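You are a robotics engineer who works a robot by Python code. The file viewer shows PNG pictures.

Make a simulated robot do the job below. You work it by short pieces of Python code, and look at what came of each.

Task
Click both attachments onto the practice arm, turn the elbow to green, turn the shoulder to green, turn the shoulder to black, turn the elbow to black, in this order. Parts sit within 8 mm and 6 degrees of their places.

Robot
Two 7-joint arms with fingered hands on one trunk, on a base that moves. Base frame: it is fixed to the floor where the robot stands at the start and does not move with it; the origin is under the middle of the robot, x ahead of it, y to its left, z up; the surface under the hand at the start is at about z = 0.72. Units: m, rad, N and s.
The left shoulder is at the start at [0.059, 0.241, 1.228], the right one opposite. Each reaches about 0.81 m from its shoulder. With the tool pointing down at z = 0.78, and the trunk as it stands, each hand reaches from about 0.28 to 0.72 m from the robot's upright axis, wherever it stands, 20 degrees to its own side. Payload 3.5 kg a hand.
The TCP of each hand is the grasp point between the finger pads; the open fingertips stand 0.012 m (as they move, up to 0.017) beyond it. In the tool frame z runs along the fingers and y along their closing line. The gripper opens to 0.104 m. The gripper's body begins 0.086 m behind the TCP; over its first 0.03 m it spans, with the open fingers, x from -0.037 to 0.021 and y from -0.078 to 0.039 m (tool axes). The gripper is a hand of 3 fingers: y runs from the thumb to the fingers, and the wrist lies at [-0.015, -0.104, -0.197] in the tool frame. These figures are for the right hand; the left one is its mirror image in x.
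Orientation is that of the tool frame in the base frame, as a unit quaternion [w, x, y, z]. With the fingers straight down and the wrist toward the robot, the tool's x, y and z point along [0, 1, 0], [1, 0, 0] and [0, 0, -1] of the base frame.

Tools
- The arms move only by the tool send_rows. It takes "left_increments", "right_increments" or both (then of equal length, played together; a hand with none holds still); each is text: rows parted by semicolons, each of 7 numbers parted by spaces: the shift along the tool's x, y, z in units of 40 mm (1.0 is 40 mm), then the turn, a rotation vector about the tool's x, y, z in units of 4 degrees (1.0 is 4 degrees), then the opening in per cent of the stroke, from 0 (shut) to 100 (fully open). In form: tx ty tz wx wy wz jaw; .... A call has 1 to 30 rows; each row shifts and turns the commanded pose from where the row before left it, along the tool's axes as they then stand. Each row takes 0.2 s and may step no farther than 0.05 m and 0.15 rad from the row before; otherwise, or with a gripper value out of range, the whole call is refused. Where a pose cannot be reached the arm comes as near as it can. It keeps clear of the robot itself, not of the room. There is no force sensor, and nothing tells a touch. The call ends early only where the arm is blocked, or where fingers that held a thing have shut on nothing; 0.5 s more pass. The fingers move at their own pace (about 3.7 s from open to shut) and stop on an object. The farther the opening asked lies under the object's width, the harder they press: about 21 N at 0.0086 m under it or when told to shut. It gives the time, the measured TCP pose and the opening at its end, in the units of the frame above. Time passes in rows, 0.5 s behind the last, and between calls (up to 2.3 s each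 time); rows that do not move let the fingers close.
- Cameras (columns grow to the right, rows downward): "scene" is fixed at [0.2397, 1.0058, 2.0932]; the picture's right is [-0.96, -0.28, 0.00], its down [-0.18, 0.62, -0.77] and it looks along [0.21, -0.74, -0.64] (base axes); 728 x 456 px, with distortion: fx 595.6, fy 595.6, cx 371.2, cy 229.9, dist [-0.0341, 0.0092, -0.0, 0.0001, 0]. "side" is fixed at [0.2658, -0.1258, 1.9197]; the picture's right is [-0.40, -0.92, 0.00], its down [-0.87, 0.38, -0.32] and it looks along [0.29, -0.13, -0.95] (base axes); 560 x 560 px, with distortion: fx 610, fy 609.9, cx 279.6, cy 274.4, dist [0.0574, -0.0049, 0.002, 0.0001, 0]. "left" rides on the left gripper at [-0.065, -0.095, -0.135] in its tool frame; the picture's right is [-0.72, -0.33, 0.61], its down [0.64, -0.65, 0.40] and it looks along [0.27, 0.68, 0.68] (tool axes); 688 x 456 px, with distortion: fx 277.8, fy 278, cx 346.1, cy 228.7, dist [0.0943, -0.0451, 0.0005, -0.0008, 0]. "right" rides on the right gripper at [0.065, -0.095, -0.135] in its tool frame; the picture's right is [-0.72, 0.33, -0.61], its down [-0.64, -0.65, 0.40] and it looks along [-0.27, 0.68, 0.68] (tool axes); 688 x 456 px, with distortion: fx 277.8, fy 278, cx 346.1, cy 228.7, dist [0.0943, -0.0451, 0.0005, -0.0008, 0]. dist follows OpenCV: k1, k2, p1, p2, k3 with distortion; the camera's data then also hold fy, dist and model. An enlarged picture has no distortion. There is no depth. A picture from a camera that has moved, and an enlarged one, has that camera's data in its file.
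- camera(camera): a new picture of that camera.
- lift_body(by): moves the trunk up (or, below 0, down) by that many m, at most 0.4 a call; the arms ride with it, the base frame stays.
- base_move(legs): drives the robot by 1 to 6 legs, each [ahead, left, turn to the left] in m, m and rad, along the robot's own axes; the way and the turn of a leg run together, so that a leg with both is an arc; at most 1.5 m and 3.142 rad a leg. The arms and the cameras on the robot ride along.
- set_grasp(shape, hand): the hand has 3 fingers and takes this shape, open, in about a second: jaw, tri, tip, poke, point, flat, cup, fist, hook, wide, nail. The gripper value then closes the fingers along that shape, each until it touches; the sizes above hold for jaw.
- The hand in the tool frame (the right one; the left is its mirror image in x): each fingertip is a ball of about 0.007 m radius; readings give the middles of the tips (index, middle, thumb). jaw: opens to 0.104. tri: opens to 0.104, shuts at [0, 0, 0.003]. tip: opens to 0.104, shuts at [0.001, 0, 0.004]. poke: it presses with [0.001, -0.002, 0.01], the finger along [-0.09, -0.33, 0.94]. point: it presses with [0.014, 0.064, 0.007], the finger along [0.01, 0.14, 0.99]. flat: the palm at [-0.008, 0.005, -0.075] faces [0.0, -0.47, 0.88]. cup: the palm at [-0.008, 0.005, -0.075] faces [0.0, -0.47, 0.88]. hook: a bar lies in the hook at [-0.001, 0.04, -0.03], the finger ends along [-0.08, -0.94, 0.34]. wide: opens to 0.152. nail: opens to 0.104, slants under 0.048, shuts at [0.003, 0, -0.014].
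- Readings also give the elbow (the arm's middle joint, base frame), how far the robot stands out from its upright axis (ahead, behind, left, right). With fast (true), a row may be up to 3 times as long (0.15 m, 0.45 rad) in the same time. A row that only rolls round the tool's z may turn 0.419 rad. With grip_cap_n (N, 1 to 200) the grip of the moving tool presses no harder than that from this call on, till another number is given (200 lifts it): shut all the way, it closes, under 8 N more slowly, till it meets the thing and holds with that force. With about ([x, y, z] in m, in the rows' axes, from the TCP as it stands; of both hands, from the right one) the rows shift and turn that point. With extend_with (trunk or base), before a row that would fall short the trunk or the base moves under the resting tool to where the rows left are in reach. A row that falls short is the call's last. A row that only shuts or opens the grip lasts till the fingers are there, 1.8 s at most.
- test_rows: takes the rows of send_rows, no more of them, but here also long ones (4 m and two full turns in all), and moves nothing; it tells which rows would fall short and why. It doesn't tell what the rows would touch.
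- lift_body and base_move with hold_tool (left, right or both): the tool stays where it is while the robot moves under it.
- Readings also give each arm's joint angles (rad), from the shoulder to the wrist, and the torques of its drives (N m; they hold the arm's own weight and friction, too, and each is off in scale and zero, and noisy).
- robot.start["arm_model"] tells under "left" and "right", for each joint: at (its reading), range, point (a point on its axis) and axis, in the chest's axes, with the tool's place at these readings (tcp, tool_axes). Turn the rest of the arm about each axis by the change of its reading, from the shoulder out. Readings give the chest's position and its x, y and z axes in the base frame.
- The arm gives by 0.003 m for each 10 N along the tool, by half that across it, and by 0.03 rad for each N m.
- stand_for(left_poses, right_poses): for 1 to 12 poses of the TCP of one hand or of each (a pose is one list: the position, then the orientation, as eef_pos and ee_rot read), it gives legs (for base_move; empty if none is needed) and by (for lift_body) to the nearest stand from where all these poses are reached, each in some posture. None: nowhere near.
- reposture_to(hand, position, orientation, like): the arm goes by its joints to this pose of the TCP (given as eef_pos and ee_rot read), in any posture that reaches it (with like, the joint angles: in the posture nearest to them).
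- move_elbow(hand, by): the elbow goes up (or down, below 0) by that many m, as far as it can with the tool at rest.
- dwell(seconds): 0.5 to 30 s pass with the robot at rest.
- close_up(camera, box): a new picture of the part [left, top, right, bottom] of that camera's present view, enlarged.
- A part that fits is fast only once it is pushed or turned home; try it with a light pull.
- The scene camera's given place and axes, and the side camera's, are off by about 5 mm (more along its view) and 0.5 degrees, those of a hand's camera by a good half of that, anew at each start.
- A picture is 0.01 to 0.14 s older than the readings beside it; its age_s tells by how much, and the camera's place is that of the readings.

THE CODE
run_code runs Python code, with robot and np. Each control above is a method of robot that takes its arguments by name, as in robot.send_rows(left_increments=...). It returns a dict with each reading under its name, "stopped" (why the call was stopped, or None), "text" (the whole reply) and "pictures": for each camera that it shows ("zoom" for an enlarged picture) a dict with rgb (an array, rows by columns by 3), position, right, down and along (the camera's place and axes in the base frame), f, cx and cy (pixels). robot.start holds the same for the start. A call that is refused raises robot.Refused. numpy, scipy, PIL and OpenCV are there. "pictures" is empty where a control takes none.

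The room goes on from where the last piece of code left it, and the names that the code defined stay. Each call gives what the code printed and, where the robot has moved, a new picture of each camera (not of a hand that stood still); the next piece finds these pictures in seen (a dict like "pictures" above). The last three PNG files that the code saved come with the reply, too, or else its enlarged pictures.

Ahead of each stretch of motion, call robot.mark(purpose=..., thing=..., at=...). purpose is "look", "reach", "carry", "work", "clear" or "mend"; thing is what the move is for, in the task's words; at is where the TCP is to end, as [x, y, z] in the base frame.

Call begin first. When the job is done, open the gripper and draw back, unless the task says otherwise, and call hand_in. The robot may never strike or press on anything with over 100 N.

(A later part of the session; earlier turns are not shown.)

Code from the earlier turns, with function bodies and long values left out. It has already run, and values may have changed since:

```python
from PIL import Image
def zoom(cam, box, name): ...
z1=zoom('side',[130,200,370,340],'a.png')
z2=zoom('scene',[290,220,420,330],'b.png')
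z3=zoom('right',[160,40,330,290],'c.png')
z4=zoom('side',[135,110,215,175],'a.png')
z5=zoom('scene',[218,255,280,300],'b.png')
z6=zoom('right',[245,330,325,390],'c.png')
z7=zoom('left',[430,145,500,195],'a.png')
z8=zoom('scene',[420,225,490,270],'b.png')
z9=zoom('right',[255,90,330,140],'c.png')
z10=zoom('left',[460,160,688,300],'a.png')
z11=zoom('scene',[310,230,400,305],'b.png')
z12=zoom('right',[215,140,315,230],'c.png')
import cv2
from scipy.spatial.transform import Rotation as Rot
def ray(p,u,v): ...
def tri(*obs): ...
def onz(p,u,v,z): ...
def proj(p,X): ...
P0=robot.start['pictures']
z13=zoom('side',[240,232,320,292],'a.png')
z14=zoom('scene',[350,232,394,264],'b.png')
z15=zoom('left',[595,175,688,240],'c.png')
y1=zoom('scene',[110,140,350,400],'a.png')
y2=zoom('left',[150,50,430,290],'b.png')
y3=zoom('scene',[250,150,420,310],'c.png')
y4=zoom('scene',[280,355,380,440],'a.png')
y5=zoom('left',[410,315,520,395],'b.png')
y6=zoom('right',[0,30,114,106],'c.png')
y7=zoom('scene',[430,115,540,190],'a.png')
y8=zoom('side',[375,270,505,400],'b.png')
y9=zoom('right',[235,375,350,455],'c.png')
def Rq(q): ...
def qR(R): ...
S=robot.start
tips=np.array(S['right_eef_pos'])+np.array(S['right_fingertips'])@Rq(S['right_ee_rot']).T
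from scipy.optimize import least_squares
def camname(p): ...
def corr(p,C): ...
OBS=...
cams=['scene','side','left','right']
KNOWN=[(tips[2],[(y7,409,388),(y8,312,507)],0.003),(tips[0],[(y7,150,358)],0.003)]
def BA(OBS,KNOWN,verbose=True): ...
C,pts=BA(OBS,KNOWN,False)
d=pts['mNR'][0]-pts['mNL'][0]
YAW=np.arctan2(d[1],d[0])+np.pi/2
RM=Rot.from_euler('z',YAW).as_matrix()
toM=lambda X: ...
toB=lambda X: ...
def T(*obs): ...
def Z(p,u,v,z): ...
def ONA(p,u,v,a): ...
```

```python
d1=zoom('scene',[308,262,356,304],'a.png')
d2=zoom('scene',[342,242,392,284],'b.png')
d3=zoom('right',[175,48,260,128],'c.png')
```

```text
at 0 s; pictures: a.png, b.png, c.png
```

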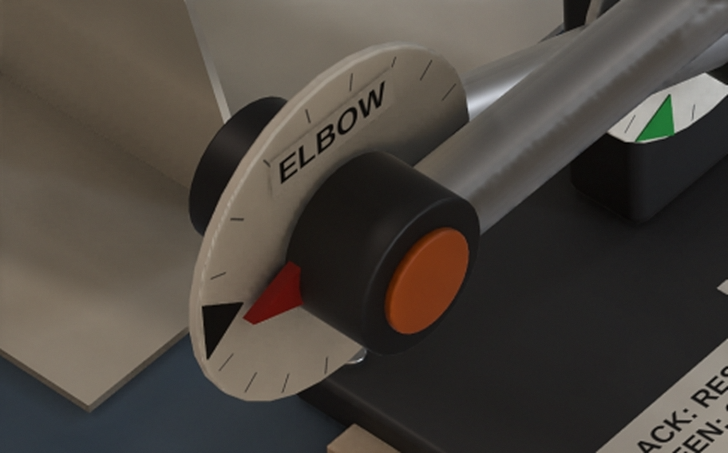

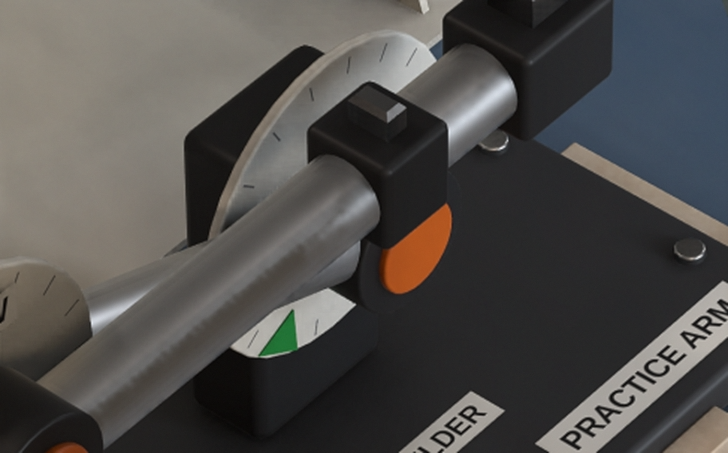

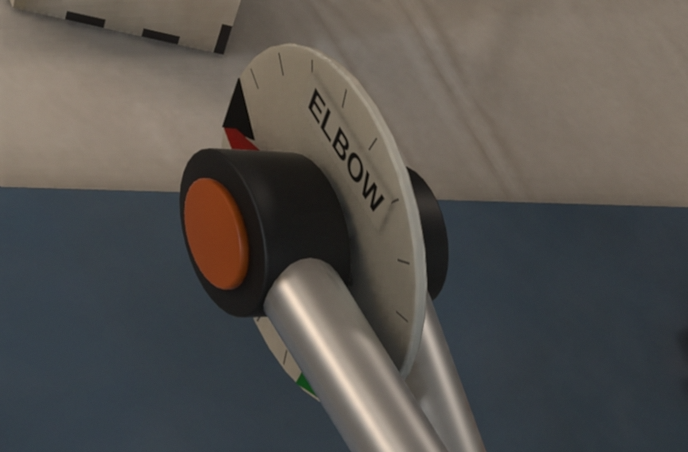

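```python
print('elbow black tip',T((d1,242,303),(d3,254,140)),'corner',T((d1,202,305),(d3,240,77)),T((d1,208,360),(d3,223,126)))
E=toM(pts['ecap'][0]);SH=np.array([0.6707,-0.0114,0.8281])
def ang(X,c): return round(float(np.degrees(np.arctan2(X[2]-c[2],X[1]-c[1]))),1), round(float(np.hypot(X[2]-c[2],X[1]-c[1])),4)
aE=T((d1,202,305),(d3,240,77))[0][0]
for n,(p,u,v) in {'blk tip':(d1,242,303),'b1':(d1,202,305),'b2':(d1,208,360),'green corner':(d3,295,381),'tick':(d3,284,362),'t2':(d1,211,279),'t3':(d1,230,219),'t4':(d1,219,371),'t5':(d1,246,392),'t6':(d1,284,392),'t7':(d1,325,374)}.items():
    print(n,ang(ONA(p,u,v,aE),E))
X=T((d2,244,187),(z15,72,226),(z13,141,201));print(X);aS=X[0][0]
for n,(p,u,v) in {'g tip':(d2,294,309),'g1':(d2,258,356),'g2':(d2,298,349),'k tip':(z12,388,354),'k1':(z12,385,388),'k2':(z12,412,384)}.items():
    print(n,ang(ONA(p,u,v,aS),SH))
def RT(yaw=0,pitch=0,roll=0):
    # tool frame in base: yaw about z (deg, mat frame), pitch: fingers lean toward tool +y, roll about tool y
    R0=np.array([[0,1,0],[1,0,0],[0,0,-1.]]).T
    return RM@Rot.from_euler('z',yaw,degrees=True).as_matrix()@R0@Rot.from_euler('y',roll,degrees=True).as_matrix()@Rot.from_euler('x',-pitch,degrees=True).as_matrix()
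def pose(m,R): return [float(k) for k in toB(m)]+qR(R)
for pit in (0,15,30):
    r=robot.stand_for(left_poses=[pose([1.004,0.256,0.746],RT(-12,pit)),pose([0.652,-0.037,0.96],RT(0,pit))],right_poses=[pose([0.583,-0.305,0.76],RT(9)),pose([0.652,0.0265,0.96],RT(90))])
    print(r['text'])
    r=robot.stand_for(left_poses=[pose([1.004,0.256,0.746],RT(-12,pit))])
    print(r['text'])
r=robot.test_rows(left_increments='0 0 3 0 0 0 100');print(r)
e1=zoom('scene',[420,290,680,456],'a.png')
e2=zoom('side',[170,380,380,560],'b.png')
```

```text
elbow black tip (array([0.6687, 0.2138, 0.8966]), [0.2, 0.2]) corner (array([0.6687, 0.2277, 0.907 ]), [0.2, 0.2]) (array([0.6683, 0.2278, 0.8872]), [0.4, 0.4])
blk tip (-1.6, 0.0361)
b1 (10.6, 0.0509)
b2 (-12.7, 0.0509)
green corner (-107.9, 0.0516)
tick (-99.9, 0.0494)
t2 (18.8, 0.0488)
t3 (39.3, 0.0489)
t4 (-21.4, 0.0496)
t5 (-41.7, 0.0499)
t6 (-61.8, 0.0502)
t7 (-80.6, 0.0506)
(array([0.7022, 0.0267, 0.8598]), [0.2, 0.2, 0.2])
g tip (-60.6, 0.0358)
g1 (-48.4, 0.0509)
g2 (-71.5, 0.0511)
k tip (-161.6, 0.036)
k1 (-149.6, 0.0505)
k2 (-170.8, 0.0511)
legs: [[0.225, 0.0, 0.0], [0.0, 0.0, -0.524]]
by: -0.2
legs: [[0.225, 0.0, 0.0], [0.0, 0.0, -1.047]]
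by: -0.2
legs: [[0.225, 0.075, 0.0], [0.0, 0.0, -0.524]]
by: -0.3
legs: [[0.225, 0.0, 0.0], [0.0, 0.0, -0.524]]
by: -0.3
legs: [[0.225, 0.075, 0.0], [0.0, 0.0, -0.524]]
by: -0.3
legs: [[0.15, -0.075, 0.0], [0.0, 0.0, -0.524]]
by: -0.3
{'stopped': None, 'text': 'every row is in reach\nleft fingertips at the last pose, as now bent (base frame): [[0.593, 0.006, 1.183], [0.594, 0.023, 1.182], [0.476, 0.012, 1.184]]', 'every row is in reach': '', 'left fingertips at the last pose, as now bent (base frame)': [[0.593, 0.006, 1.183], [0.594, 0.023, 1.182], [0.476, 0.012, 1.184]], 'pictures': {}}
at 0 s; pictures: scene, side, a.png, b.png
```

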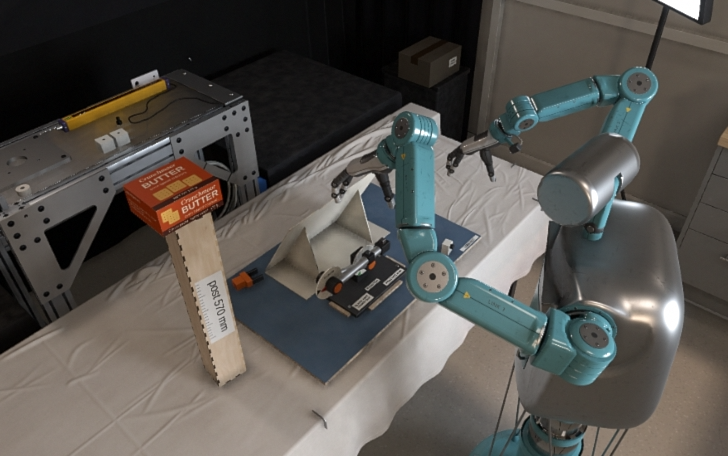

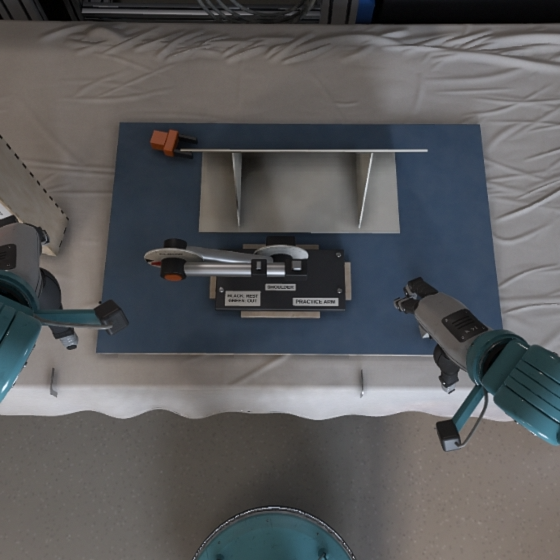

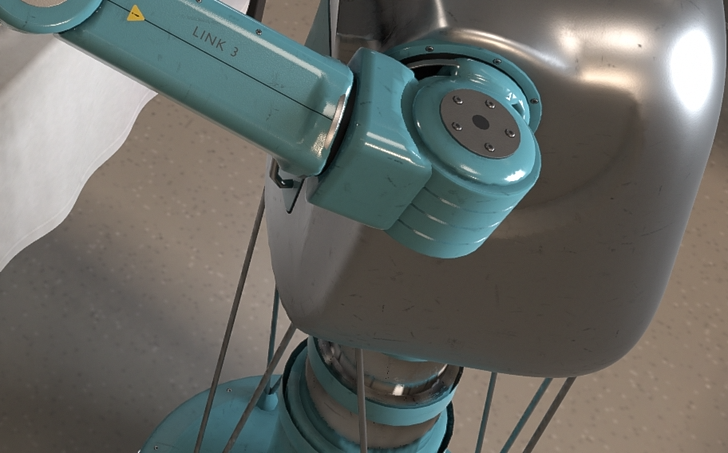

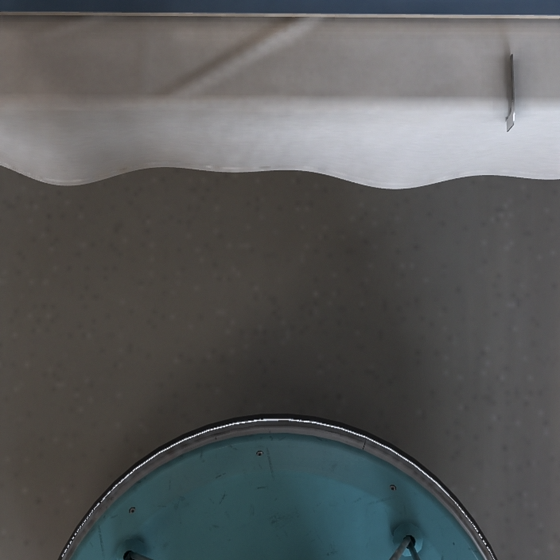

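```python
AM=robot.start['arm_model']
def fk(side,q,cp,cR):
    m=AM[side];R=np.eye(3);t=np.zeros(3);P=[];A=[]
    for i in range(7):
        p=np.array(m['point'][i]);ax=np.array(m['axis'][i]);ax=ax/np.linalg.norm(ax)
        P.append(R@p+t);A.append(R@ax)
        Ri=cv2.Rodrigues(ax*(q[i]-m['at'][i]))[0]
        t=R@(p-Ri@p)+t;R=R@Ri
    tcp=R@np.array(m['tcp'])+t;Rt=R@np.array(m['tool_axes']).T
    return cp+cR@tcp,cR@Rt,np.array(P)@cR.T+cp,np.array(A)@cR.T
def chest(S): return np.array(S['chest position']),np.array(S['chest axes']).T
for s in('left','right'):
    p,R,P,A=fk(s,S[s+'_joint angles'],*chest(S));print(p,S[s+'_eef_pos'],P[3],S[s+'_elbow'])
R0=RM.T@RT(0,15)
for x in np.arange(0.70,0.92,0.01):
    r=robot.stand_for(left_poses=[[float(x),0.24,0.747]+qR(R0)]);print(round(x,2),r['text'].replace('\n',' '))
# hand camera housing in tool frame
Rr=Rq(S['right_ee_rot']);pr=np.array(S['right_eef_pos'])
h1=zoom('side',[410,375,503,468],'a.png');h2=zoom('scene',[490,125,540,165],'b.png')
```

```text
[0.5343 0.0111 1.3056] [0.5356, 0.0117, 1.3069] [0.348  0.2157 1.3143] [0.3481, 0.2152, 1.3146]
[ 0.3459 -0.3647  1.1571] [0.3467, -0.3643, 1.1565] [-0.0174 -0.4713  1.4089] [-0.0169, -0.471, 1.4083]
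0.7 legs: [] by: -0.2
0.71 legs: [] by: -0.2
0.72 legs: [] by: -0.2
0.73 legs: [] by: -0.2
0.74 legs: [] by: -0.3
0.75 legs: [] by: -0.3
0.76 legs: [] by: -0.3
0.77 legs: [] by: -0.3
0.78 legs: [] by: -0.3
0.79 legs: [] by: -0.3
0.8 legs: [[0.075, 0.0, 0.0]] by: -0.2
0.81 legs: [[0.075, 0.0, 0.0]] by: -0.2
0.82 legs: [[0.075, 0.0, 0.0]] by: -0.3
0.83 legs: [[0.075, 0.0, 0.0]] by: -0.3
0.84 legs: [[0.075, 0.0, 0.0]] by: -0.3
0.85 legs: [[0.075, 0.0, 0.0]] by: -0.3
0.86 legs: [[0.075, 0.0, 0.0]] by: -0.3
0.87 legs: [[0.075, 0.0, 0.0]] by: -0.3
0.88 legs: [[0.15, 0.0, 0.0]] by: -0.2
0.89 legs: [[0.15, 0.0, 0.0]] by: -0.3
0.9 legs: [[0.15, 0.0, 0.0]] by: -0.3
0.91 legs: [[0.15, 0.0, 0.0]] by: -0.3
0.92 legs: [[0.15, 0.0, 0.0]] by: -0.3
at 0 s; pictures: scene, side, a.png, b.png
```

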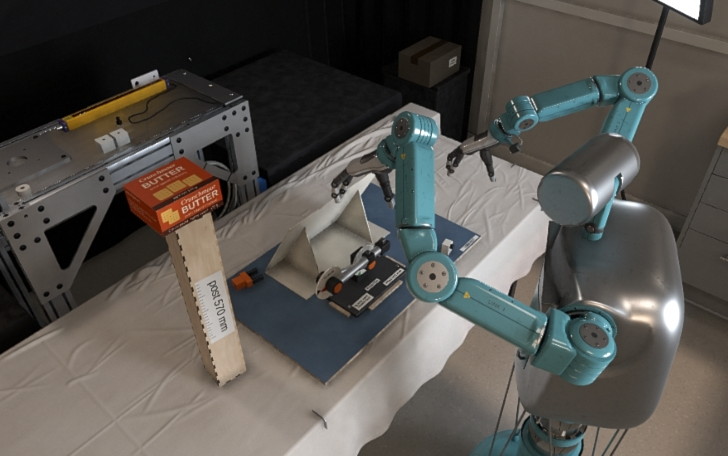

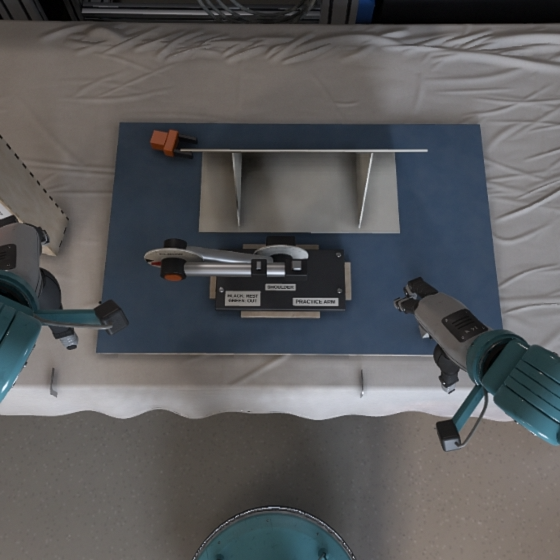

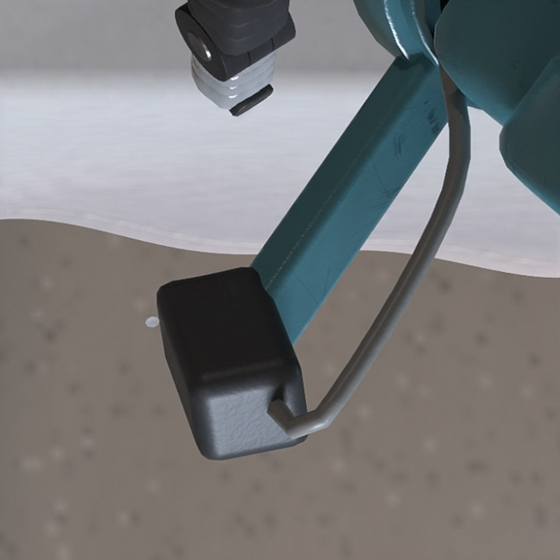

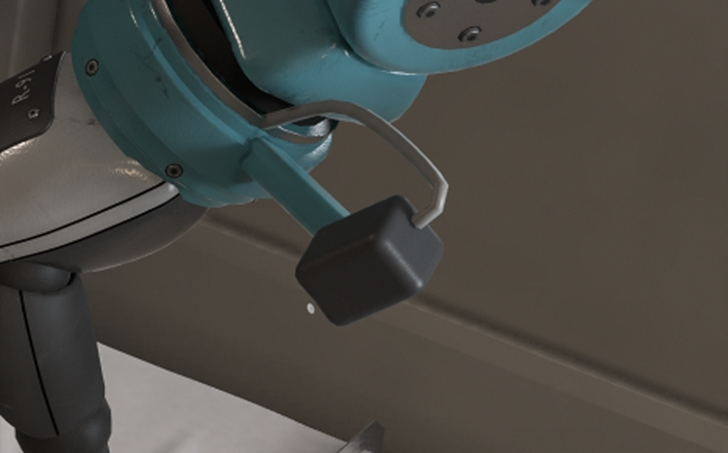

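```python
def rowtxt(p0,R0,p1,R1,jaw):
    t=R0.T@(p1-p0)/0.04;w=np.degrees(Rot.from_matrix(R0.T@R1).as_rotvec())/4
    return ' '.join('%.4f'%k for k in list(t)+list(w))+' %.1f'%jaw
pl=np.array(S['left_eef_pos']);Rl=Rq(S['left_ee_rot'])
print(RM.T@RT(0,15))
for pit in (0,15,30):
    out=[]
    for x in np.arange(0.62,0.92,0.02):
        r=robot.stand_for(left_poses=[[float(x),0.24,0.747]+qR(RM.T@RT(0,pit))]);out.append((round(float(x),2),r['legs'],r['by']))
    print(pit,out)
for x in (0.7,0.8,0.85):
    print(x,robot.test_rows(left_increments=rowtxt(pl,Rl,np.array([x,0.24,0.747]),RM.T@RT(0,15),100))['text'])
X=toB(T((h1,152,322),(h2,311,308))[0]);print(Rr.T@(X-pr))
X=toB(T((h1,272,405),(h2,414,222))[0]);print(Rr.T@(X-pr))
```

```text
[[-0.      0.9659  0.2588]
 [ 1.     -0.      0.    ]
 [ 0.      0.2588 -0.9659]]
0 [(0.62, [], -0.1), (0.64, [], -0.2), (0.66, [], -0.2), (0.68, [], -0.2), (0.7, [[0.075, 0.0, 0.0]], -0.1), (0.72, [], -0.3), (0.74, [], -0.3), (0.76, [[0.075, 0.0, 0.0]], -0.2), (0.78, [[0.075, 0.0, 0.0]], -0.3), (0.8, [[0.075, 0.0, 0.0]], -0.3), (0.82, [[0.075, 0.0, 0.0]], -0.3), (0.84, [[0.15, 0.0, 0.0]], -0.2), (0.86, [[0.15, 0.0, 0.0]], -0.3), (0.88, [[0.15, 0.0, 0.0]], -0.3), (0.9, [[0.225, 0.0, 0.0]], -0.2), (0.92, [[0.225, 0.0, 0.0]], -0.2)]
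15 [(0.62, [], -0.1), (0.64, [], -0.1), (0.66, [], -0.1), (0.68, [], -0.2), (0.7, [], -0.2), (0.72, [], -0.2), (0.74, [], -0.3), (0.76, [], -0.3), (0.78, [], -0.3), (0.8, [[0.075, 0.0, 0.0]], -0.2), (0.82, [[0.075, 0.0, 0.0]], -0.3), (0.84, [[0.075, 0.0, 0.0]], -0.3), (0.86, [[0.075, 0.0, 0.0]], -0.3), (0.88, [[0.15, 0.0, 0.0]], -0.2), (0.9, [[0.15, 0.0, 0.0]], -0.3), (0.92, [[0.15, 0.0, 0.0]], -0.3)]
30 [(0.62, [], -0.1), (0.64, [], -0.1), (0.66, [], -0.1), (0.68, [], -0.2), (0.7, [], -0.2), (0.72, [], -0.2), (0.74, [], -0.2), (0.76, [], -0.2), (0.78, [], -0.3), (0.8, [], -0.3), (0.82, [], -0.3), (0.84, [[0.075, 0.0, 0.0]], -0.3), (0.86, [[0.075, 0.0, 0.0]], -0.3), (0.88, [[0.075, 0.0, 0.0]], -0.3), (0.9, [[0.075, 0.0, 0.0]], -0.3), (0.92, [[0.15, 0.0, 0.0]], -0.3)]
0.7 every row is in reach
left fingertips at the last pose, as now bent (base frame): [[0.756, 0.234, 0.758], [0.757, 0.251, 0.758], [0.643, 0.24, 0.729]]
0.8 left hand would fall short: row 1 (row 1: the arm is stretched; short by 0.126 m and 0.052 rad; the last pose is in reach with the trunk moved by -0.2 m; with extend_with the robot looks for a place from which the rows are in reach)
left fingertips at the last pose, as now bent (base frame): [[0.856, 0.233, 0.758], [0.857, 0.25, 0.758], [0.743, 0.24, 0.729]]
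0.85 left hand would fall short: row 1 (row 1: the arm is stretched; short by 0.192 m and 0.07 rad; the last pose is in reach with the trunk moved by -0.3 m; with extend_with the robot looks for a place from which the rows are in reach)
left fingertips at the last pose, as now bent (base frame): [[0.906, 0.233, 0.758], [0.907, 0.25, 0.758], [0.793, 0.24, 0.729]]
[ 0.0729 -0.092  -0.1352]
[ 0.0671 -0.1104 -0.1569]
at 0 s; pictures: scene, side
```

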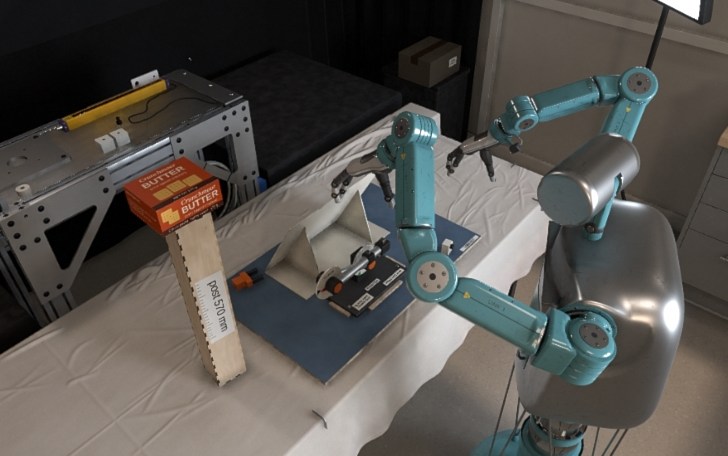

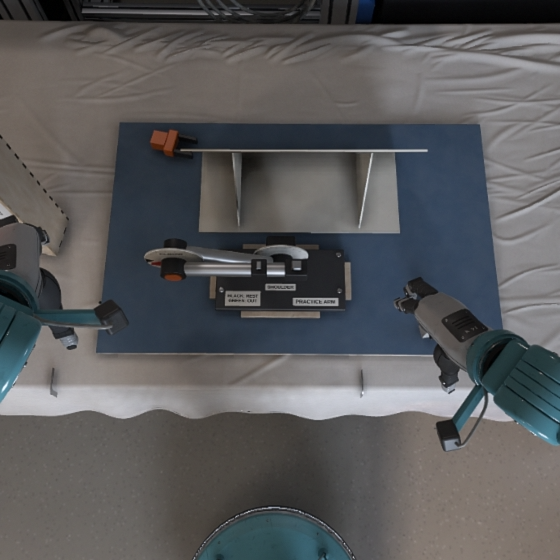

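```python
def show(r):
    global S
    S=r
    print('stopped:',r['stopped'],'t',r['time_s'])
    for s in('left','right'):
        if s+'_eef_pos' in r: print(s,'M',toM(r[s+'_eef_pos']),'grip',r[s+'_grip_width'],'elbowM',toM(r[s+'_elbow']),'q',r[s+'_joint angles'],'tau',r[s+'_joint torques'])
    print('chest',toM(r['chest position']),r['chest axes'][0],'base',r['robot x, y, heading'],r['stands out'])
robot.mark(purpose='reach',thing='gripper attachment',at=[float(k) for k in toB([1.004,0.256,0.747])])
show(robot.lift_body(by=-0.23))
print(S['text'])
```

```text
stopped: None t 3.4
left M [0.4847 0.2255 1.0766] grip 0.1035 elbowM [0.2762 0.4087 1.1222] q [2.328, 0.157, -1.073, 1.553, 1.293, -2.011, 1.272] tau [12.45, 2.46, 3.74, 0.16, -0.69, 0.36, 0.02]
right M [ 0.4919 -0.1832  0.8964] grip 0.1037 elbowM [ 0.2315 -0.4272  1.144 ] q [1.101, 2.257, -0.508, 2.51, 1.854, -0.923, 0.586] tau [0.92, 6.47, 5.02, -2.61, -0.32, 0.41, 0.05]
chest [0.1141 0.0495 1.0006] [0.9378, 0.0, -0.3473] base [-0.0009, -0.0006, 0.001] [0.611, 0.24, 0.331, 0.559]
time_s: 3.4
left_eef_pos: [0.5345, 0.0118, 1.0766]
left_ee_rot: [0.001, 0.707, 0.708, 0.001]
left_grip_width: 0.1035
left_shape: jaw
left_fingertips: [[-0.0053, 0.0577, 0.0026], [0.0109, 0.059, 0.0044], [0.0001, -0.059, 0.0026]]
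left_joint angles: [2.328, 0.157, -1.073, 1.553, 1.293, -2.011, 1.272]
left_joint torques: [12.45, 2.46, 3.74, 0.16, -0.69, 0.36, 0.02]
left_elbow: [0.4171, 0.2633, 1.1222]
right_eef_pos: [0.3769, -0.3654, 0.8964]
right_ee_rot: [-0.043, 0.705, 0.707, -0.043]
right_grip_width: 0.1037
right_shape: jaw
right_fingertips: [[0.0056, 0.0587, 0.0026], [-0.011, 0.0595, 0.0049], [0.0002, -0.0587, 0.0019]]
right_joint angles: [1.101, 2.257, -0.508, 2.51, 1.854, -0.923, 0.586]
right_joint torques: [0.92, 6.47, 5.02, -2.61, -0.32, 0.41, 0.05]
right_elbow: [0.0404, -0.4842, 1.144]
trunk travel left (down, up): [-0.094, 0.66]
robot x, y, heading: [-0.0009, -0.0006, 0.001]
stands out: [0.611, 0.24, 0.331, 0.559]
chest position: [0.1244, -0.0005, 1.0006]
chest axes: [[0.9378, 0.0, -0.3473], [0.0, 1.0, 0.0], [0.3473, 0.0, 0.9378]]
the right hand was carried 0.031 m aside
at 3 s; pictures: scene, right, left, side
```

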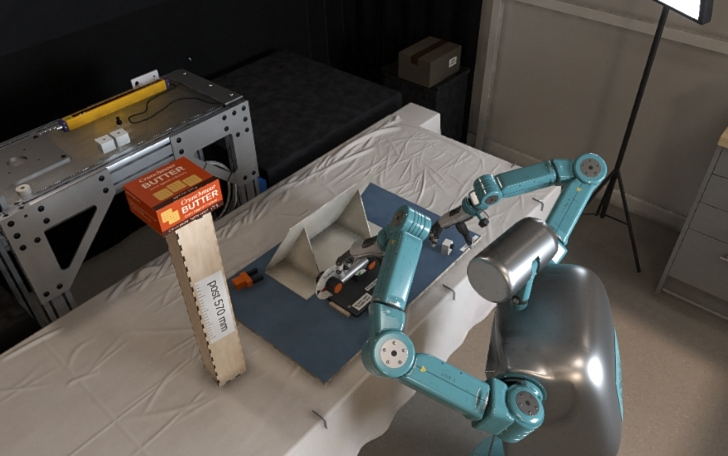

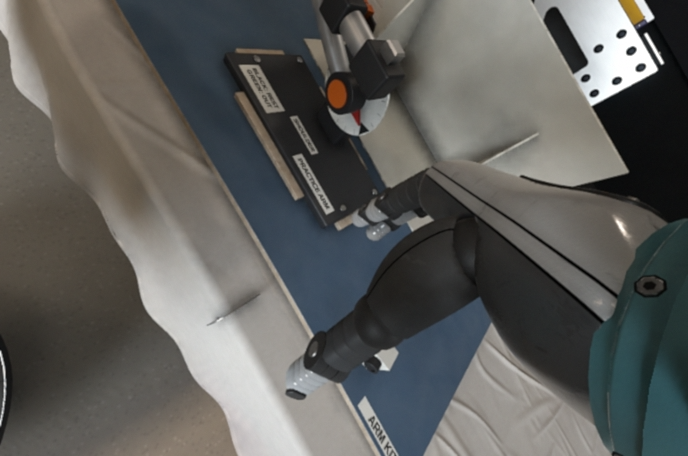

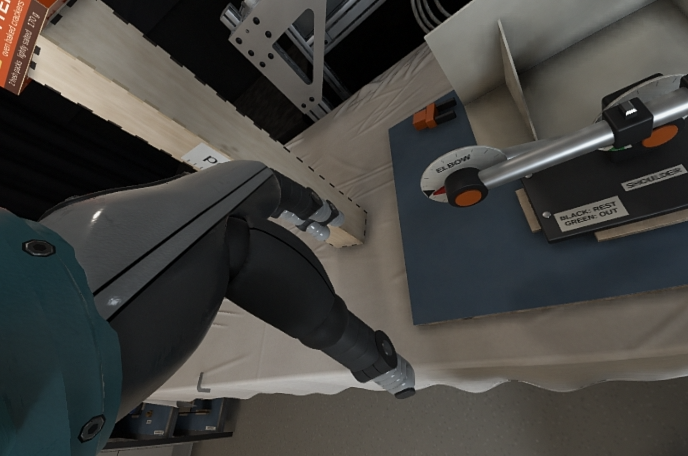

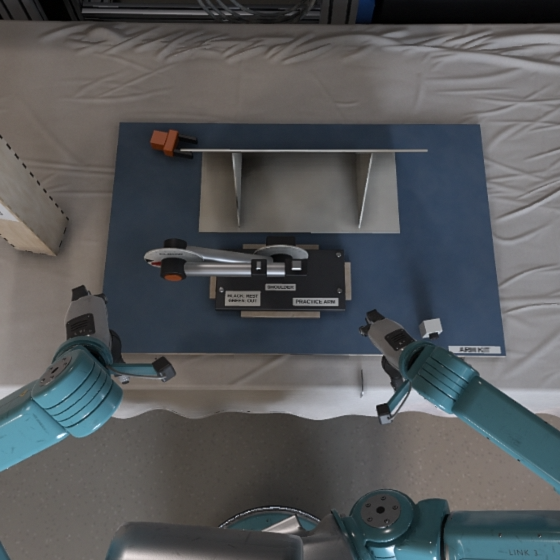

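```python
def zoom(cam, box, name):
    r = robot.close_up(camera=cam, box=[int(round(k)) for k in box])
    p = r['pictures']['zoom'];p['cam']=cam
    if name: Image.fromarray(p['rgb']).save(name)
    return p
def tag(seen):
    for k in seen: seen[k]['cam']=k
    return dict(seen)
P1=tag(seen)
f1=zoom('side',[415,290,508,383],'a.png')
f2=zoom('right',[290,10,450,140],'b.png')
f3=zoom('left',[400,90,560,220],'c.png')
```

```text
at 3 s; pictures: a.png, b.png, c.png
```

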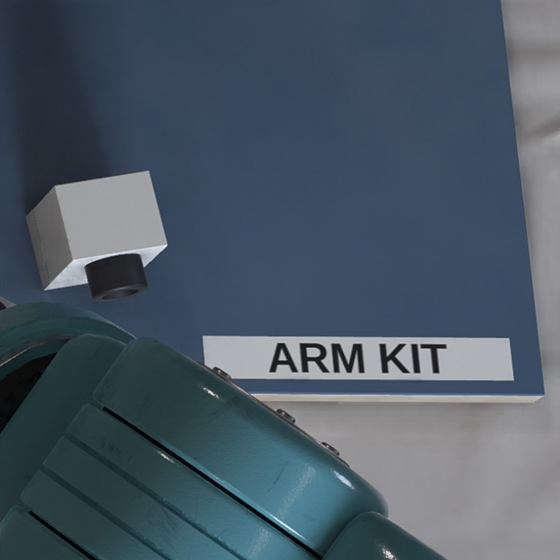

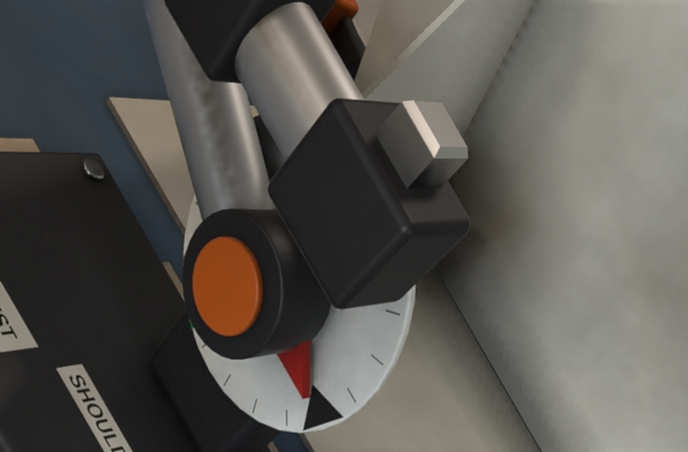

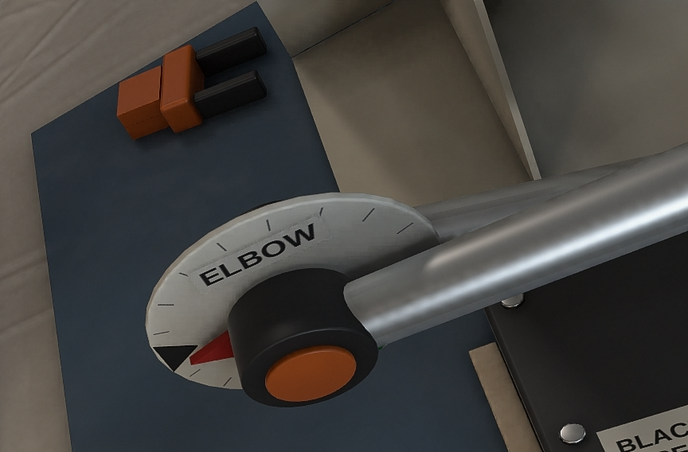

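```python
f4=zoom('left',[528,70,688,230],'a.png')
f5=zoom('right',[215,40,395,230],'b.png')
f6=zoom('left',[380,290,494,366],'c.png')
```

```text
at 3 s; pictures: a.png, b.png, c.png
```

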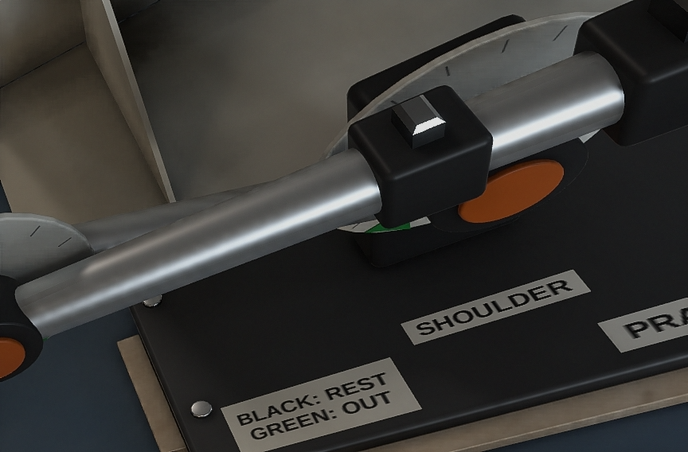

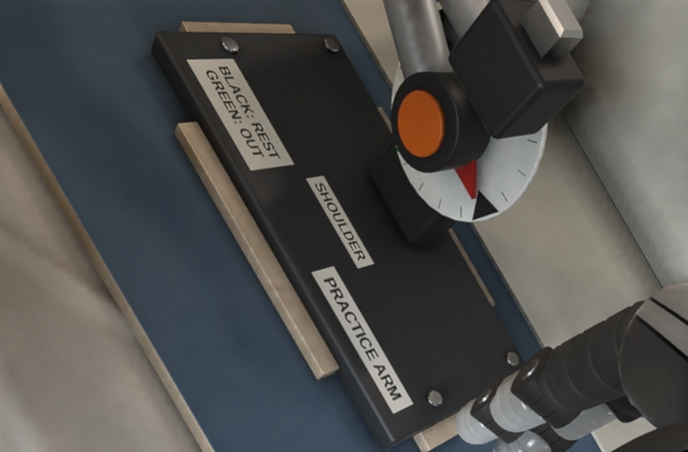

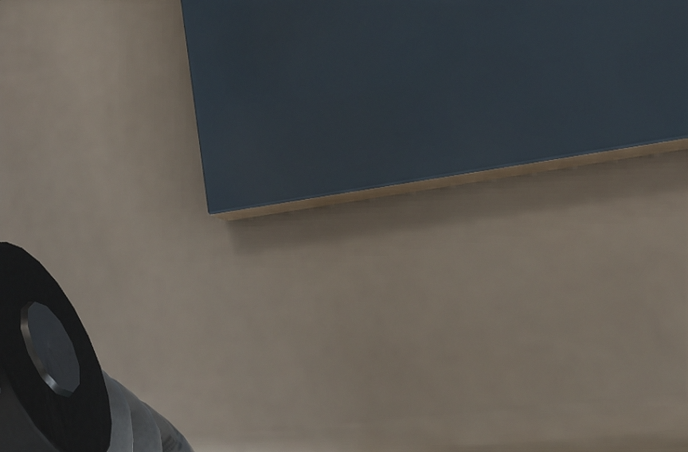

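```python
def add(n,*ob): OBS.setdefault(n,[]).extend(ob)
add('c1',(f1,55,185));add('c2',(f1,72,260));add('c2b',(f1,45,290))
add('c3',(f1,167,245),(z8,339,161));add('c4',(f1,149,171),(z8,272,136))
add('mNR',(f1,545,394));add('lab1',(f1,203,336));add('lab2',(f1,510,338))
add('mNL',(f6,208,213));add('mFL',(f3,31,133))
add('ecap',(f3,311,375));add('boltNL',(f3,572,432),(f4,201,408),(f5,231,44));add('boltNR',(f5,436,398))
add('sh1',(f4,401,323),(f5,324,176),(f2,81,364));add('sh2',(f4,590,291),(f5,357,268))
add('small',(f4,418,109));add('big',(f2,440,124))
add('scap',(z11,466,211),(z12,294,291),(f2,225,286),(f4,512,192))
add('ektip',(d1,242,303),(d3,254,140),(f3,198,345));add('ek1',(d1,202,305),(d3,240,77),(f3,152,347))
add('sktip',(z12,388,354),(f2,313,385));add('sk1',(z12,385,388),(f2,303,429));add('sk2',(z12,412,384),(f2,343,418))
add('g1',(f3,119,83));add('g2',(f3,117,113));add('g2b',(f3,134,139));add('wNL',(f2,108,97))
def shot(p): return (camname(p),)+tuple(np.round(p['position'],4)) if camname(p) in('left','right') else None
def corr(p,C):
    c=C[camname(p)]+C.get(shot(p),0)
    R=np.stack([p['right'],p['down'],p['along']],1)
    U_,_,V_=np.linalg.svd(R);R=U_@V_
    R2=R@cv2.Rodrigues(c[:3])[0]
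    q=dict(p);q['cam']=camname(p);q['position']=np.array(p['position'])+R@c[3:];q['right'],q['down'],q['along']=R2.T
    return q
def BA(OBS,KNOWN,verbose=True):
    names=list(OBS)
    shots=sorted({shot(p) for n in names for p,u,v in OBS[n]}-{None})
    keys=cams+shots
    def res(x,ret=False):
        C={c:x[6*i:6*i+6] for i,c in enumerate(keys)}
        r=[];cache={};pts={}
        def cp(p):
            if id(p) not in cache: cache[id(p)]=corr(p,C)
            return cache[id(p)]
        for n in names:
            rays=[ray(cp(p),u,v) for p,u,v in OBS[n]]
            A=np.zeros((3,3));b=np.zeros(3)
            Ms=[np.eye(3)-np.outer(d,d) for o,d in rays]
            for (o,d),M in zip(rays,Ms):A+=M;b+=M@o
            X=np.linalg.solve(A,b);e=[M@(X-o) for (o,d),M in zip(rays,Ms)]
            if ret: pts[n]=(X,[round(float(np.linalg.norm(k))*1000,1) for k in e])
            else: pts[n]=(X,)
            r+=list(np.concatenate(e)/0.0004)
        for X,ob,s in KNOWN:
            for p,u,v in ob:
                o,d=ray(cp(p),u,v);r+=list((np.eye(3)-np.outer(d,d))@(X-o)/s)
        zs=np.array([pts[n][0][2] for n in ['mNL','mFL','mNR','g2b','c2b','lab1','lab2']])
        r+=list((zs-zs.mean())/0.0007)
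        for c in cams:
            k=1 if c in('scene','side') else 0.55
            r+=list(C[c][:3]/(np.radians(0.35)*k))+list(C[c][3:]/(np.array([.0035,.0035,.006])*k))
        for c in shots: r+=list(C[c][:3]/np.radians(0.1))+list(C[c][3:]/0.0007)
        if ret: return C,pts
        return np.array(r)
    s=least_squares(res,np.zeros(6*len(keys)),x_scale=0.005,max_nfev=8)
    C,pts=res(s.x,True)
    if verbose:
        for c in C: print(c,np.degrees(C[c][:3]),C[c][3:]*1000)
        for n in pts: print(n,toM(pts[n][0]),pts[n][1])
    return C,pts
C,pts=BA(OBS,KNOWN)
cp,cR=chest(S)
print('head L face',cR.T@(toB(T((P1['scene'],488,281),(P1['side'],112,580))[0])-cp))
for uv in [(488,281),(530,224),(556,250),(469,268),(492,330),(487,370)]:
    o,d=ray(corr(P1['scene'],C),*uv)
    print(uv,[cR.T@(o+d*(y-o[1])/d[1]-cp) for y in(0.1,0,-0.1)])
```

```text
scene [ 0.0183 -0.1702  0.187 ] [5.5795 1.1385 3.5559]
side [ 0.1574  0.0763 -0.1393] [ 1.4612 -2.9406  4.7607]
left [0.0606 0.0958 0.1052] [-0.9298 -0.5536 -1.9362]
right [-0.181  -0.0555  0.2213] [-1.1213  0.0741 -1.374 ]
('left', np.float64(0.4394), np.float64(-0.0534), np.float64(1.4396)) [ 0.0421 -0.0296  0.0201] [ 0.0404 -0.2245 -0.0177]
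('left', np.float64(0.4395), np.float64(-0.0543), np.float64(1.2102)) [-0.0257  0.0555  0.0083] [-0.1633  0.1513 -0.0694]
('right', np.float64(0.2515), np.float64(-0.2993), np.float64(1.2915)) [-0.0122 -0.0408  0.0106] [-0.0458 -0.2685 -0.3821]
('right', np.float64(0.2994), np.float64(-0.3001), np.float64(1.0421)) [-0.0367  0.0259  0.0492] [-0.1025  0.2783  0.3202]
small [0.6523 0.0265 0.9226] [0.2, 0.3, 0.3, 0.8, 0.5]
big [ 0.6519 -0.0384  0.9265] [0.4, 0.1, 0.3, 0.4, 0.2]
ecap [0.6362 0.177  0.8985] [0.4, 0.5, 0.2, 0.4, 0.5]
g1 [1.021  0.265  0.7555] [0.4, 0.3, 0.2, 0.3, 0.7]
g2 [0.9914 0.271  0.7557] [0.2, 0.8, 0.1, 0.1, 0.8]
g3 [0.9848 0.2413 0.7549] [0.3, 0.0, 0.2, 0.2]
g4 [1.0151 0.2351 0.7546] [0.3, 0.4, 0.1, 0.1]
g2b [0.9916 0.2716 0.7293] [0.3, 0.5, 0.5, 0.2, 0.5]
c1 [ 0.5946 -0.2877  0.7707] [0.1, 0.0, 0.1]
c2 [ 0.5702 -0.2914  0.7717] [0.3, 0.2, 0.3]
c2b [ 0.5698 -0.2916  0.7297] [0.2, 0.1, 0.5, 0.4]
mNL [0.5366 0.3492 0.7287] [0.3, 0.1, 0.3, 0.1, 0.3]
mFL [1.057  0.3485 0.7287] [0.4, 0.6, 0.2]
mNR [ 0.5365 -0.4528  0.7284] [0.2, 0.1, 0.1]
lab1 [ 0.5549 -0.3425  0.7296] [0.1, 0.2, 0.1]
lab2 [ 0.555  -0.4434  0.7288] [0.1, 0.1, 0.1]
clip [0.5083 0.4299 0.7261] [0.1, 0.1, 0.1]
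wNL [0.7918 0.1602 0.7328] [0.4, 0.2, 0.2, 0.3]
boltNL [0.6613 0.1069 0.7481] [0.4, 0.1, 0.1, 0.3, 0.2, 0.1, 0.2]
boltNR [ 0.6616 -0.13    0.7484] [0.7, 0.3, 0.6, 0.2]
sh1 [0.6746 0.0185 0.7461] [0.2, 0.1, 0.3, 0.3, 0.1, 0.4, 0.2]
sh2 [ 0.6616 -0.0413  0.7463] [0.2, 0.9, 0.4, 0.3, 0.4, 0.4]
c3 [ 0.5751 -0.322   0.7709] [0.2, 0.2]
c4 [ 0.5994 -0.3181  0.7713] [0.1, 0.1]
scap [ 0.6699 -0.0113  0.8301] [0.5, 0.5, 0.3, 0.4]
ektip [0.6683 0.213  0.8979] [0.1, 0.2, 0.2]
ek1 [0.6682 0.2272 0.9082] [0.1, 0.3, 0.3]
sktip [ 0.7023 -0.0452  0.8175] [0.0, 0.0]
sk1 [ 0.7017 -0.0548  0.8042] [0.0, 0.0]
sk2 [ 0.7008 -0.0622  0.8227] [0.2, 0.2]
head L face [0.0522 0.0698 0.2231]
(488, 281) [array([0.0405, 0.1005, 0.2503]), array([0.0754, 0.0005, 0.1606]), array([ 0.1104, -0.0995,  0.0709])]
(530, 224) [array([-0.0713,  0.1005,  0.3849]), array([-0.0487,  0.0005,  0.3101]), array([-0.0262, -0.0995,  0.2352])]
(556, 250) [array([-0.1071,  0.1005,  0.3172]), array([-0.0885,  0.0005,  0.2348]), array([-0.07  , -0.0995,  0.1525])]
(469, 268) [array([0.0709, 0.1005, 0.2893]), array([0.1092, 0.0005, 0.2039]), array([ 0.1475, -0.0995,  0.1185])]
(492, 330) [array([0.0659, 0.1005, 0.105 ]), array([ 0.1037,  0.0005, -0.0008]), array([ 0.1414, -0.0995, -0.1066])]
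(487, 370) [array([ 0.1093,  0.1005, -0.0301]), array([ 0.1518,  0.0005, -0.1509]), array([ 0.1944, -0.0995, -0.2718])]
at 3 s; pictures: none, as the robot has not moved
```

```python
LIM=np.array(AM['left']['range'])
def RTm(yaw=0,pitch=0,roll=0): return RM.T@RT(yaw,pitch,roll)
def chest_at(a,b,hd,cx=0.1253,cz=1.0006,bow=np.arcsin(0.3473)):
    Rz=Rot.from_euler('z',hd,degrees=True).as_matrix()
    return np.array([a,b,0])+Rz@np.array([cx,0,cz]),Rz@Rot.from_euler('y',bow).as_matrix()
def ik(side,p,R,q0,cp,cR,it=60,elb=None):
    q=np.array(q0,float)
    for k in range(it):
        t,Rt,P,A=fk(side,q,cp,cR)
        e=np.r_[p-t,0.3*cv2.Rodrigues(R@Rt.T)[0].ravel()]
        J=np.vstack([np.cross(A,t-P).T,0.3*A.T])
        if elb is not None and k<it-15:
            Je=np.cross(A,P[3]-P).T;Je[:,3:]=0
            J=np.vstack([J,0.1*Je]);e=np.r_[e,0.1*(elb-P[3])]
        elif np.linalg.norm(e)<2e-4: break
        act=np.ones(7)
        for _ in range(2):
            Ja=J*act;dq=np.linalg.solve(Ja.T@Ja+2e-4*np.eye(7),Ja.T@e)
            bad=((q<=LIM[:,0]+1e-6)&(dq<0))|((q>=LIM[:,1]-1e-6)&(dq>0))
            if not bad.any():break
            act[bad]=0
        dq*=min(1,0.3/(np.abs(dq).max()+1e-9))
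        q=np.clip(q+dq,LIM[:,0],LIM[:,1])
    t,Rt,P,A=fk(side,q,cp,cR)
    return q,np.linalg.norm(np.r_[p-t,0.3*cv2.Rodrigues(R@Rt.T)[0].ravel()]),P
def seg(a,b,r,n=8): return [(a+(b-a)*s,r) for s in np.linspace(0,1,n)]
def handballs(side,p,R,op=0.06):
    sx=1 if side=='right' else -1
    B=seg(np.array([0,-op/2-.008,0.003]),np.array([0,-0.045,-0.09]),0.012,6)
    for x in(0.008,-0.013): B+=seg(np.array([x,op/2+.008,0.003]),np.array([x,0.06,-0.045]),0.011,4)+seg(np.array([x,0.06,-0.045]),np.array([x,0.025,-0.09]),0.012,4)
    B+=seg(np.array([-0.008,0.01,-0.1]),np.array([-0.01,-0.05,-0.13]),0.032,4)+seg(np.array([-0.015,-0.07,-0.153]),np.array([-0.015,-0.104,-0.197]),0.048,3)
    B+=[(np.array([0.066,-0.102,-0.146]),0.02),(np.array([0.04,-0.09,-0.147]),0.01),(np.array([0.06,-0.11,-0.165]),0.008)]
    return [(p+R@(c*np.array([sx,1,1])),r) for c,r in B]
def armballs(P): return seg(P[1],P[3],0.05)+seg(P[3],P[5],0.05)
def dbox(X,lo,hi): return np.linalg.norm(np.maximum(0,np.maximum(np.array(lo)-X,X-np.array(hi))),axis=1)
def dseg(X,a,b):
    a=np.array(a);b=np.array(b);s=np.clip((X-a)@(b-a)/((b-a)@(b-a)),0,1);return np.linalg.norm(X-a-s[:,None]*(b-a),axis=1)
def clear(B,cp=None,cR=None):
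    X=np.array([c for c,r in B]);r=np.array([r for c,r in B])
    w=np.array([0.835-0.985,0,0.994-0.731]);L=np.linalg.norm(w);w/=L
    Xw=np.stack([(X-[0.985,0,0.731])@w,X[:,1],(X-[0.985,0,0.731])@np.array([w[2],0,-w[0]])],1)
    D={'wall':dbox(Xw,[0,-0.262,-.003],[L,0.161,.003]),'post':dbox(X,[0.74,0.44,0.7],[0.845,0.54,1.3]),'box':dbox(X,[0.735,0.41,1.285],[0.885,0.575,1.36]),
       'table':dbox(X,[0.46,-1,0],[1.3,1.5,0.729]),'elb':np.minimum(dseg(X,[0.667,0.177,0.8985],[0.672,0.177,0.8985])-0.052,dseg(X,[0.64,0.177,0.8985],[0.70,0.177,0.8985])-0.024),
       'fore':dseg(X,[0.652,0.177,0.8985],[0.652,-0.04,0.8985])-0.02}
    if cp is not None:
        Xc=(X-cp)@cR
        D['head']=dseg(Xc,[0.02,-0.09,0.24],[0.02,0.09,0.24])-0.07;D['chest']=dbox(Xc,[-0.1,-0.13,-0.3],[0.11,0.13,0.08])
    return {k:round(float((v-r).min()),3) for k,v in D.items()}
E=np.array([0.652,0.177,0.8985]);SH=np.array([0.652,-0.0113,0.830])
Rx=lambda d:Rot.from_euler('x',d,degrees=True).as_matrix()
def turnpose(p0,R0,e,s):
    # e: elbow opened (deg), s: shoulder raised (deg)
    p=E+Rx(-e)@(p0-E);R=Rx(-e)@R0
    return SH+Rx(s)@(p-SH),Rx(s)@R
print(RTm(0,0,-20)[:,2],turnpose(E+[0,-.1,0],RTm(),120,0)[0],turnpose(E+[0,-.1,0],RTm(),120,100)[0])
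def best(side,p,R,cp,cR):
    sy=1 if side=='left' else -1;out=[]
    sh=cp+cR@np.array([0.02,sy*.24,0]);w=p+R@np.array([0.015*sy,-.104,-.197]);u=(w-sh)/np.linalg.norm(w-sh)
    up=np.array([0,0,1.])-u[2]*u;up/=np.linalg.norm(up);o=np.cross(up,u)*sy
    for sw in(-60,-30,0,30,60):
        el=(sh+w)/2+0.2*(o*np.cos(np.radians(sw))+up*np.sin(np.radians(sw)))
        q,e,P=ik(side,p,R,[1.8,0.8,-1,1.5,1.3,-1.2,0.9],cp,cR,elb=el)
        out.append('%d:%s'%(sw,'%.2f(j%d)'%(np.minimum(q-LIM[:,0],LIM[:,1]-q).min(),1+np.minimum(q-LIM[:,0],LIM[:,1]-q).argmin()) if e<1e-3 else 'x'))
    c=clear(handballs(side,p,R),cp,cR)
    return round(float(np.linalg.norm(w-sh)),3),' '.join(out),c['head'],c['chest'],c['wall']
for st in [(0.19,0.03,-5),(0.18,0.05,-12),(0.2,0.03,0)]:
    cp,cR=chest_at(*st);print(st)
    K=[('left','pick',np.array([1.003,0.255,0.747]),RTm(-11.5,8,-10)),('left','mount',np.array([0.652,-0.037,0.935]),RTm(0,8,-10)),('left','over',np.array([0.68,0.17,1.02]),RTm(-5,8,-10)),
       ('right','pick',np.array([0.585,-0.305,0.758]),RTm(-81)),('right','mount',np.array([0.652,0.0265,0.945]),RTm(0)),
       ('right','pick2',np.array([0.585,-0.305,0.758]),RTm(9)),('right','mount2',np.array([0.652,0.0265,0.945]),RTm(90))]
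    for e_,s_ in[(0,0),(60,0),(120,0),(120,50),(120,100)]: K.append(('left','t%d,%d'%(e_,s_),*turnpose(E+[0,-.095,0],RTm(0,20,0),e_,s_)))
    for s,n,p,R in K: print('  ',s,n,best(s,p,R,cp,cR))
```

```text
[-0.     -0.342  -0.9397] [0.652  0.227  0.9851] [ 0.652  -0.2054  1.0377]
(0.19, 0.03, -5)
   left pick (0.539, '-60:0.81(j2) -30:0.95(j4) 0:0.95(j4) 30:0.39(j3) 60:0.01(j3)', 0.474, 0.434, 0.058)
   left mount (0.321, '-60:0.00(j6) -30:0.00(j6) 0:0.04(j6) 30:0.34(j4) 60:0.00(j1)', 0.033, 0.057, 0.115)
   left over (0.285, '-60:0.00(j6) -30:0.02(j6) 0:0.19(j4) 30:0.00(j1) 60:0.00(j1)', 0.059, 0.137, 0.107)
   right pick (0.245, '-60:0.00(j6) -30:0.00(j6) 0:0.00(j6) 30:0.04(j4) 60:0.00(j3)', 0.208, 0.116, 0.197)
   right mount (0.363, '-60:0.00(j6) -30:0.00(j6) 0:0.09(j6) 30:0.37(j1) 60:0.00(j1)', 0.034, 0.091, 0.108)
   right pick2 (0.21, '-60:x -30:x 0:x 30:x 60:x', 0.258, 0.141, 0.244)
   right mount2 (0.41, '-60:0.03(j6) -30:0.44(j6) 0:0.74(j4) 30:0.35(j5) 60:0.00(j5)', 0.128, 0.137, 0.148)
   left t0,0 (0.214, '-60:x -30:x 0:x 30:x 60:x', 0.064, -0.013, 0.131)
   left t60,0 (0.142, '-60:x -30:x 0:x 30:x 60:x', 0.085, 0.066, 0.131)
   left t120,0 (0.189, '-60:x -30:x 0:x 30:x 60:x', 0.238, 0.167, 0.149)
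   left t120,50 (0.219, '-60:x -30:x 0:x 30:x 60:x', -0.007, 0.068, 0.168)
   left t120,100 (0.45, '-60:0.00(j6) -30:0.00(j6) 0:0.03(j6) 30:0.14(j2) 60:0.00(j1)', -0.011, 0.096, 0.141)
(0.18, 0.05, -12)
   left pick (0.523, '-60:0.85(j6) -30:1.08(j6) 0:1.07(j3) 30:0.33(j3) 60:0.01(j3)', 0.48, 0.438, 0.058)
   left mount (0.311, '-60:0.00(j6) -30:0.00(j6) 0:0.00(j6) 30:0.30(j4) 60:0.00(j1)', 0.04, 0.065, 0.115)
   left over (0.274, '-60:0.00(j6) -30:0.00(j6) 0:0.12(j1) 30:0.00(j1) 60:0.00(j1)', 0.064, 0.137, 0.107)
   right pick (0.286, '-60:0.00(j6) -30:0.00(j6) 0:0.00(j6) 30:0.20(j4) 60:0.00(j3)', 0.218, 0.138, 0.197)
   right mount (0.387, '-60:0.00(j6) -30:0.00(j6) 0:0.18(j6) 30:0.39(j1) 60:0.00(j1)', 0.042, 0.091, 0.108)
   right pick2 (0.249, '-60:0.05(j4) -30:0.05(j4) 0:0.05(j4) 30:0.00(j3) 60:0.00(j3)', 0.26, 0.153, 0.244)
   right mount2 (0.445, '-60:0.06(j6) -30:0.44(j6) 0:0.65(j2) 30:0.29(j5) 60:0.00(j5)', 0.144, 0.155, 0.148)
   left t0,0 (0.203, '-60:x -30:x 0:x 30:x 60:x', 0.065, -0.012, 0.131)
   left t60,0 (0.127, '-60:x -30:x 0:x 30:x 60:x', 0.091, 0.074, 0.131)
   left t120,0 (0.179, '-60:x -30:x 0:x 30:x 60:x', 0.243, 0.174, 0.149)
   left t120,50 (0.208, '-60:x -30:x 0:x 30:x 60:x', -0.003, 0.071, 0.168)
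   left t120,100 (0.444, '-60:0.00(j6) -30:0.00(j6) 0:0.00(j6) 30:0.23(j2) 60:0.01(j1)', 0.006, 0.109, 0.141)
(0.2, 0.03, 0)
   left pick (0.548, '-60:0.70(j2) -30:0.86(j4) 0:0.87(j4) 30:0.42(j3) 60:0.01(j3)', 0.464, 0.426, 0.058)
   left mount (0.336, '-60:0.00(j6) -30:0.00(j6) 0:0.06(j6) 30:0.40(j4) 60:0.00(j1)', 0.026, 0.05, 0.115)
   left over (0.294, '-60:0.00(j6) -30:0.00(j6) 0:0.23(j4) 30:0.00(j1) 60:0.00(j1)', 0.05, 0.138, 0.107)
   right pick (0.213, '-60:x -30:x 0:x 30:x 60:x', 0.208, 0.111, 0.197)
   right mount (0.336, '-60:0.00(j6) -30:0.00(j6) 0:0.03(j6) 30:0.35(j1) 60:0.00(j1)', 0.025, 0.088, 0.108)
   right pick2 (0.193, '-60:x -30:x 0:x 30:x 60:x', 0.268, 0.148, 0.244)
   right mount2 (0.379, '-60:0.00(j6) -30:0.44(j6) 0:0.59(j4) 30:0.28(j1) 60:0.00(j5)', 0.114, 0.12, 0.148)
   left t0,0 (0.231, '-60:x -30:x 0:x 30:x 60:x', 0.063, -0.016, 0.131)
   left t60,0 (0.151, '-60:x -30:x 0:x 30:x 60:x', 0.075, 0.056, 0.131)
   left t120,0 (0.191, '-60:x -30:x 0:x 30:x 60:x', 0.23, 0.151, 0.149)
   left t120,50 (0.23, '-60:x -30:x 0:x 30:x 60:x', -0.012, 0.064, 0.168)
   left t120,100 (0.465, '-60:0.00(j2) -30:0.00(j2) 0:0.00(j2) 30:0.04(j2) 60:0.00(j1)', -0.011, 0.09, 0.141)
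at 3 s; pictures: none, as the robot has not moved
```

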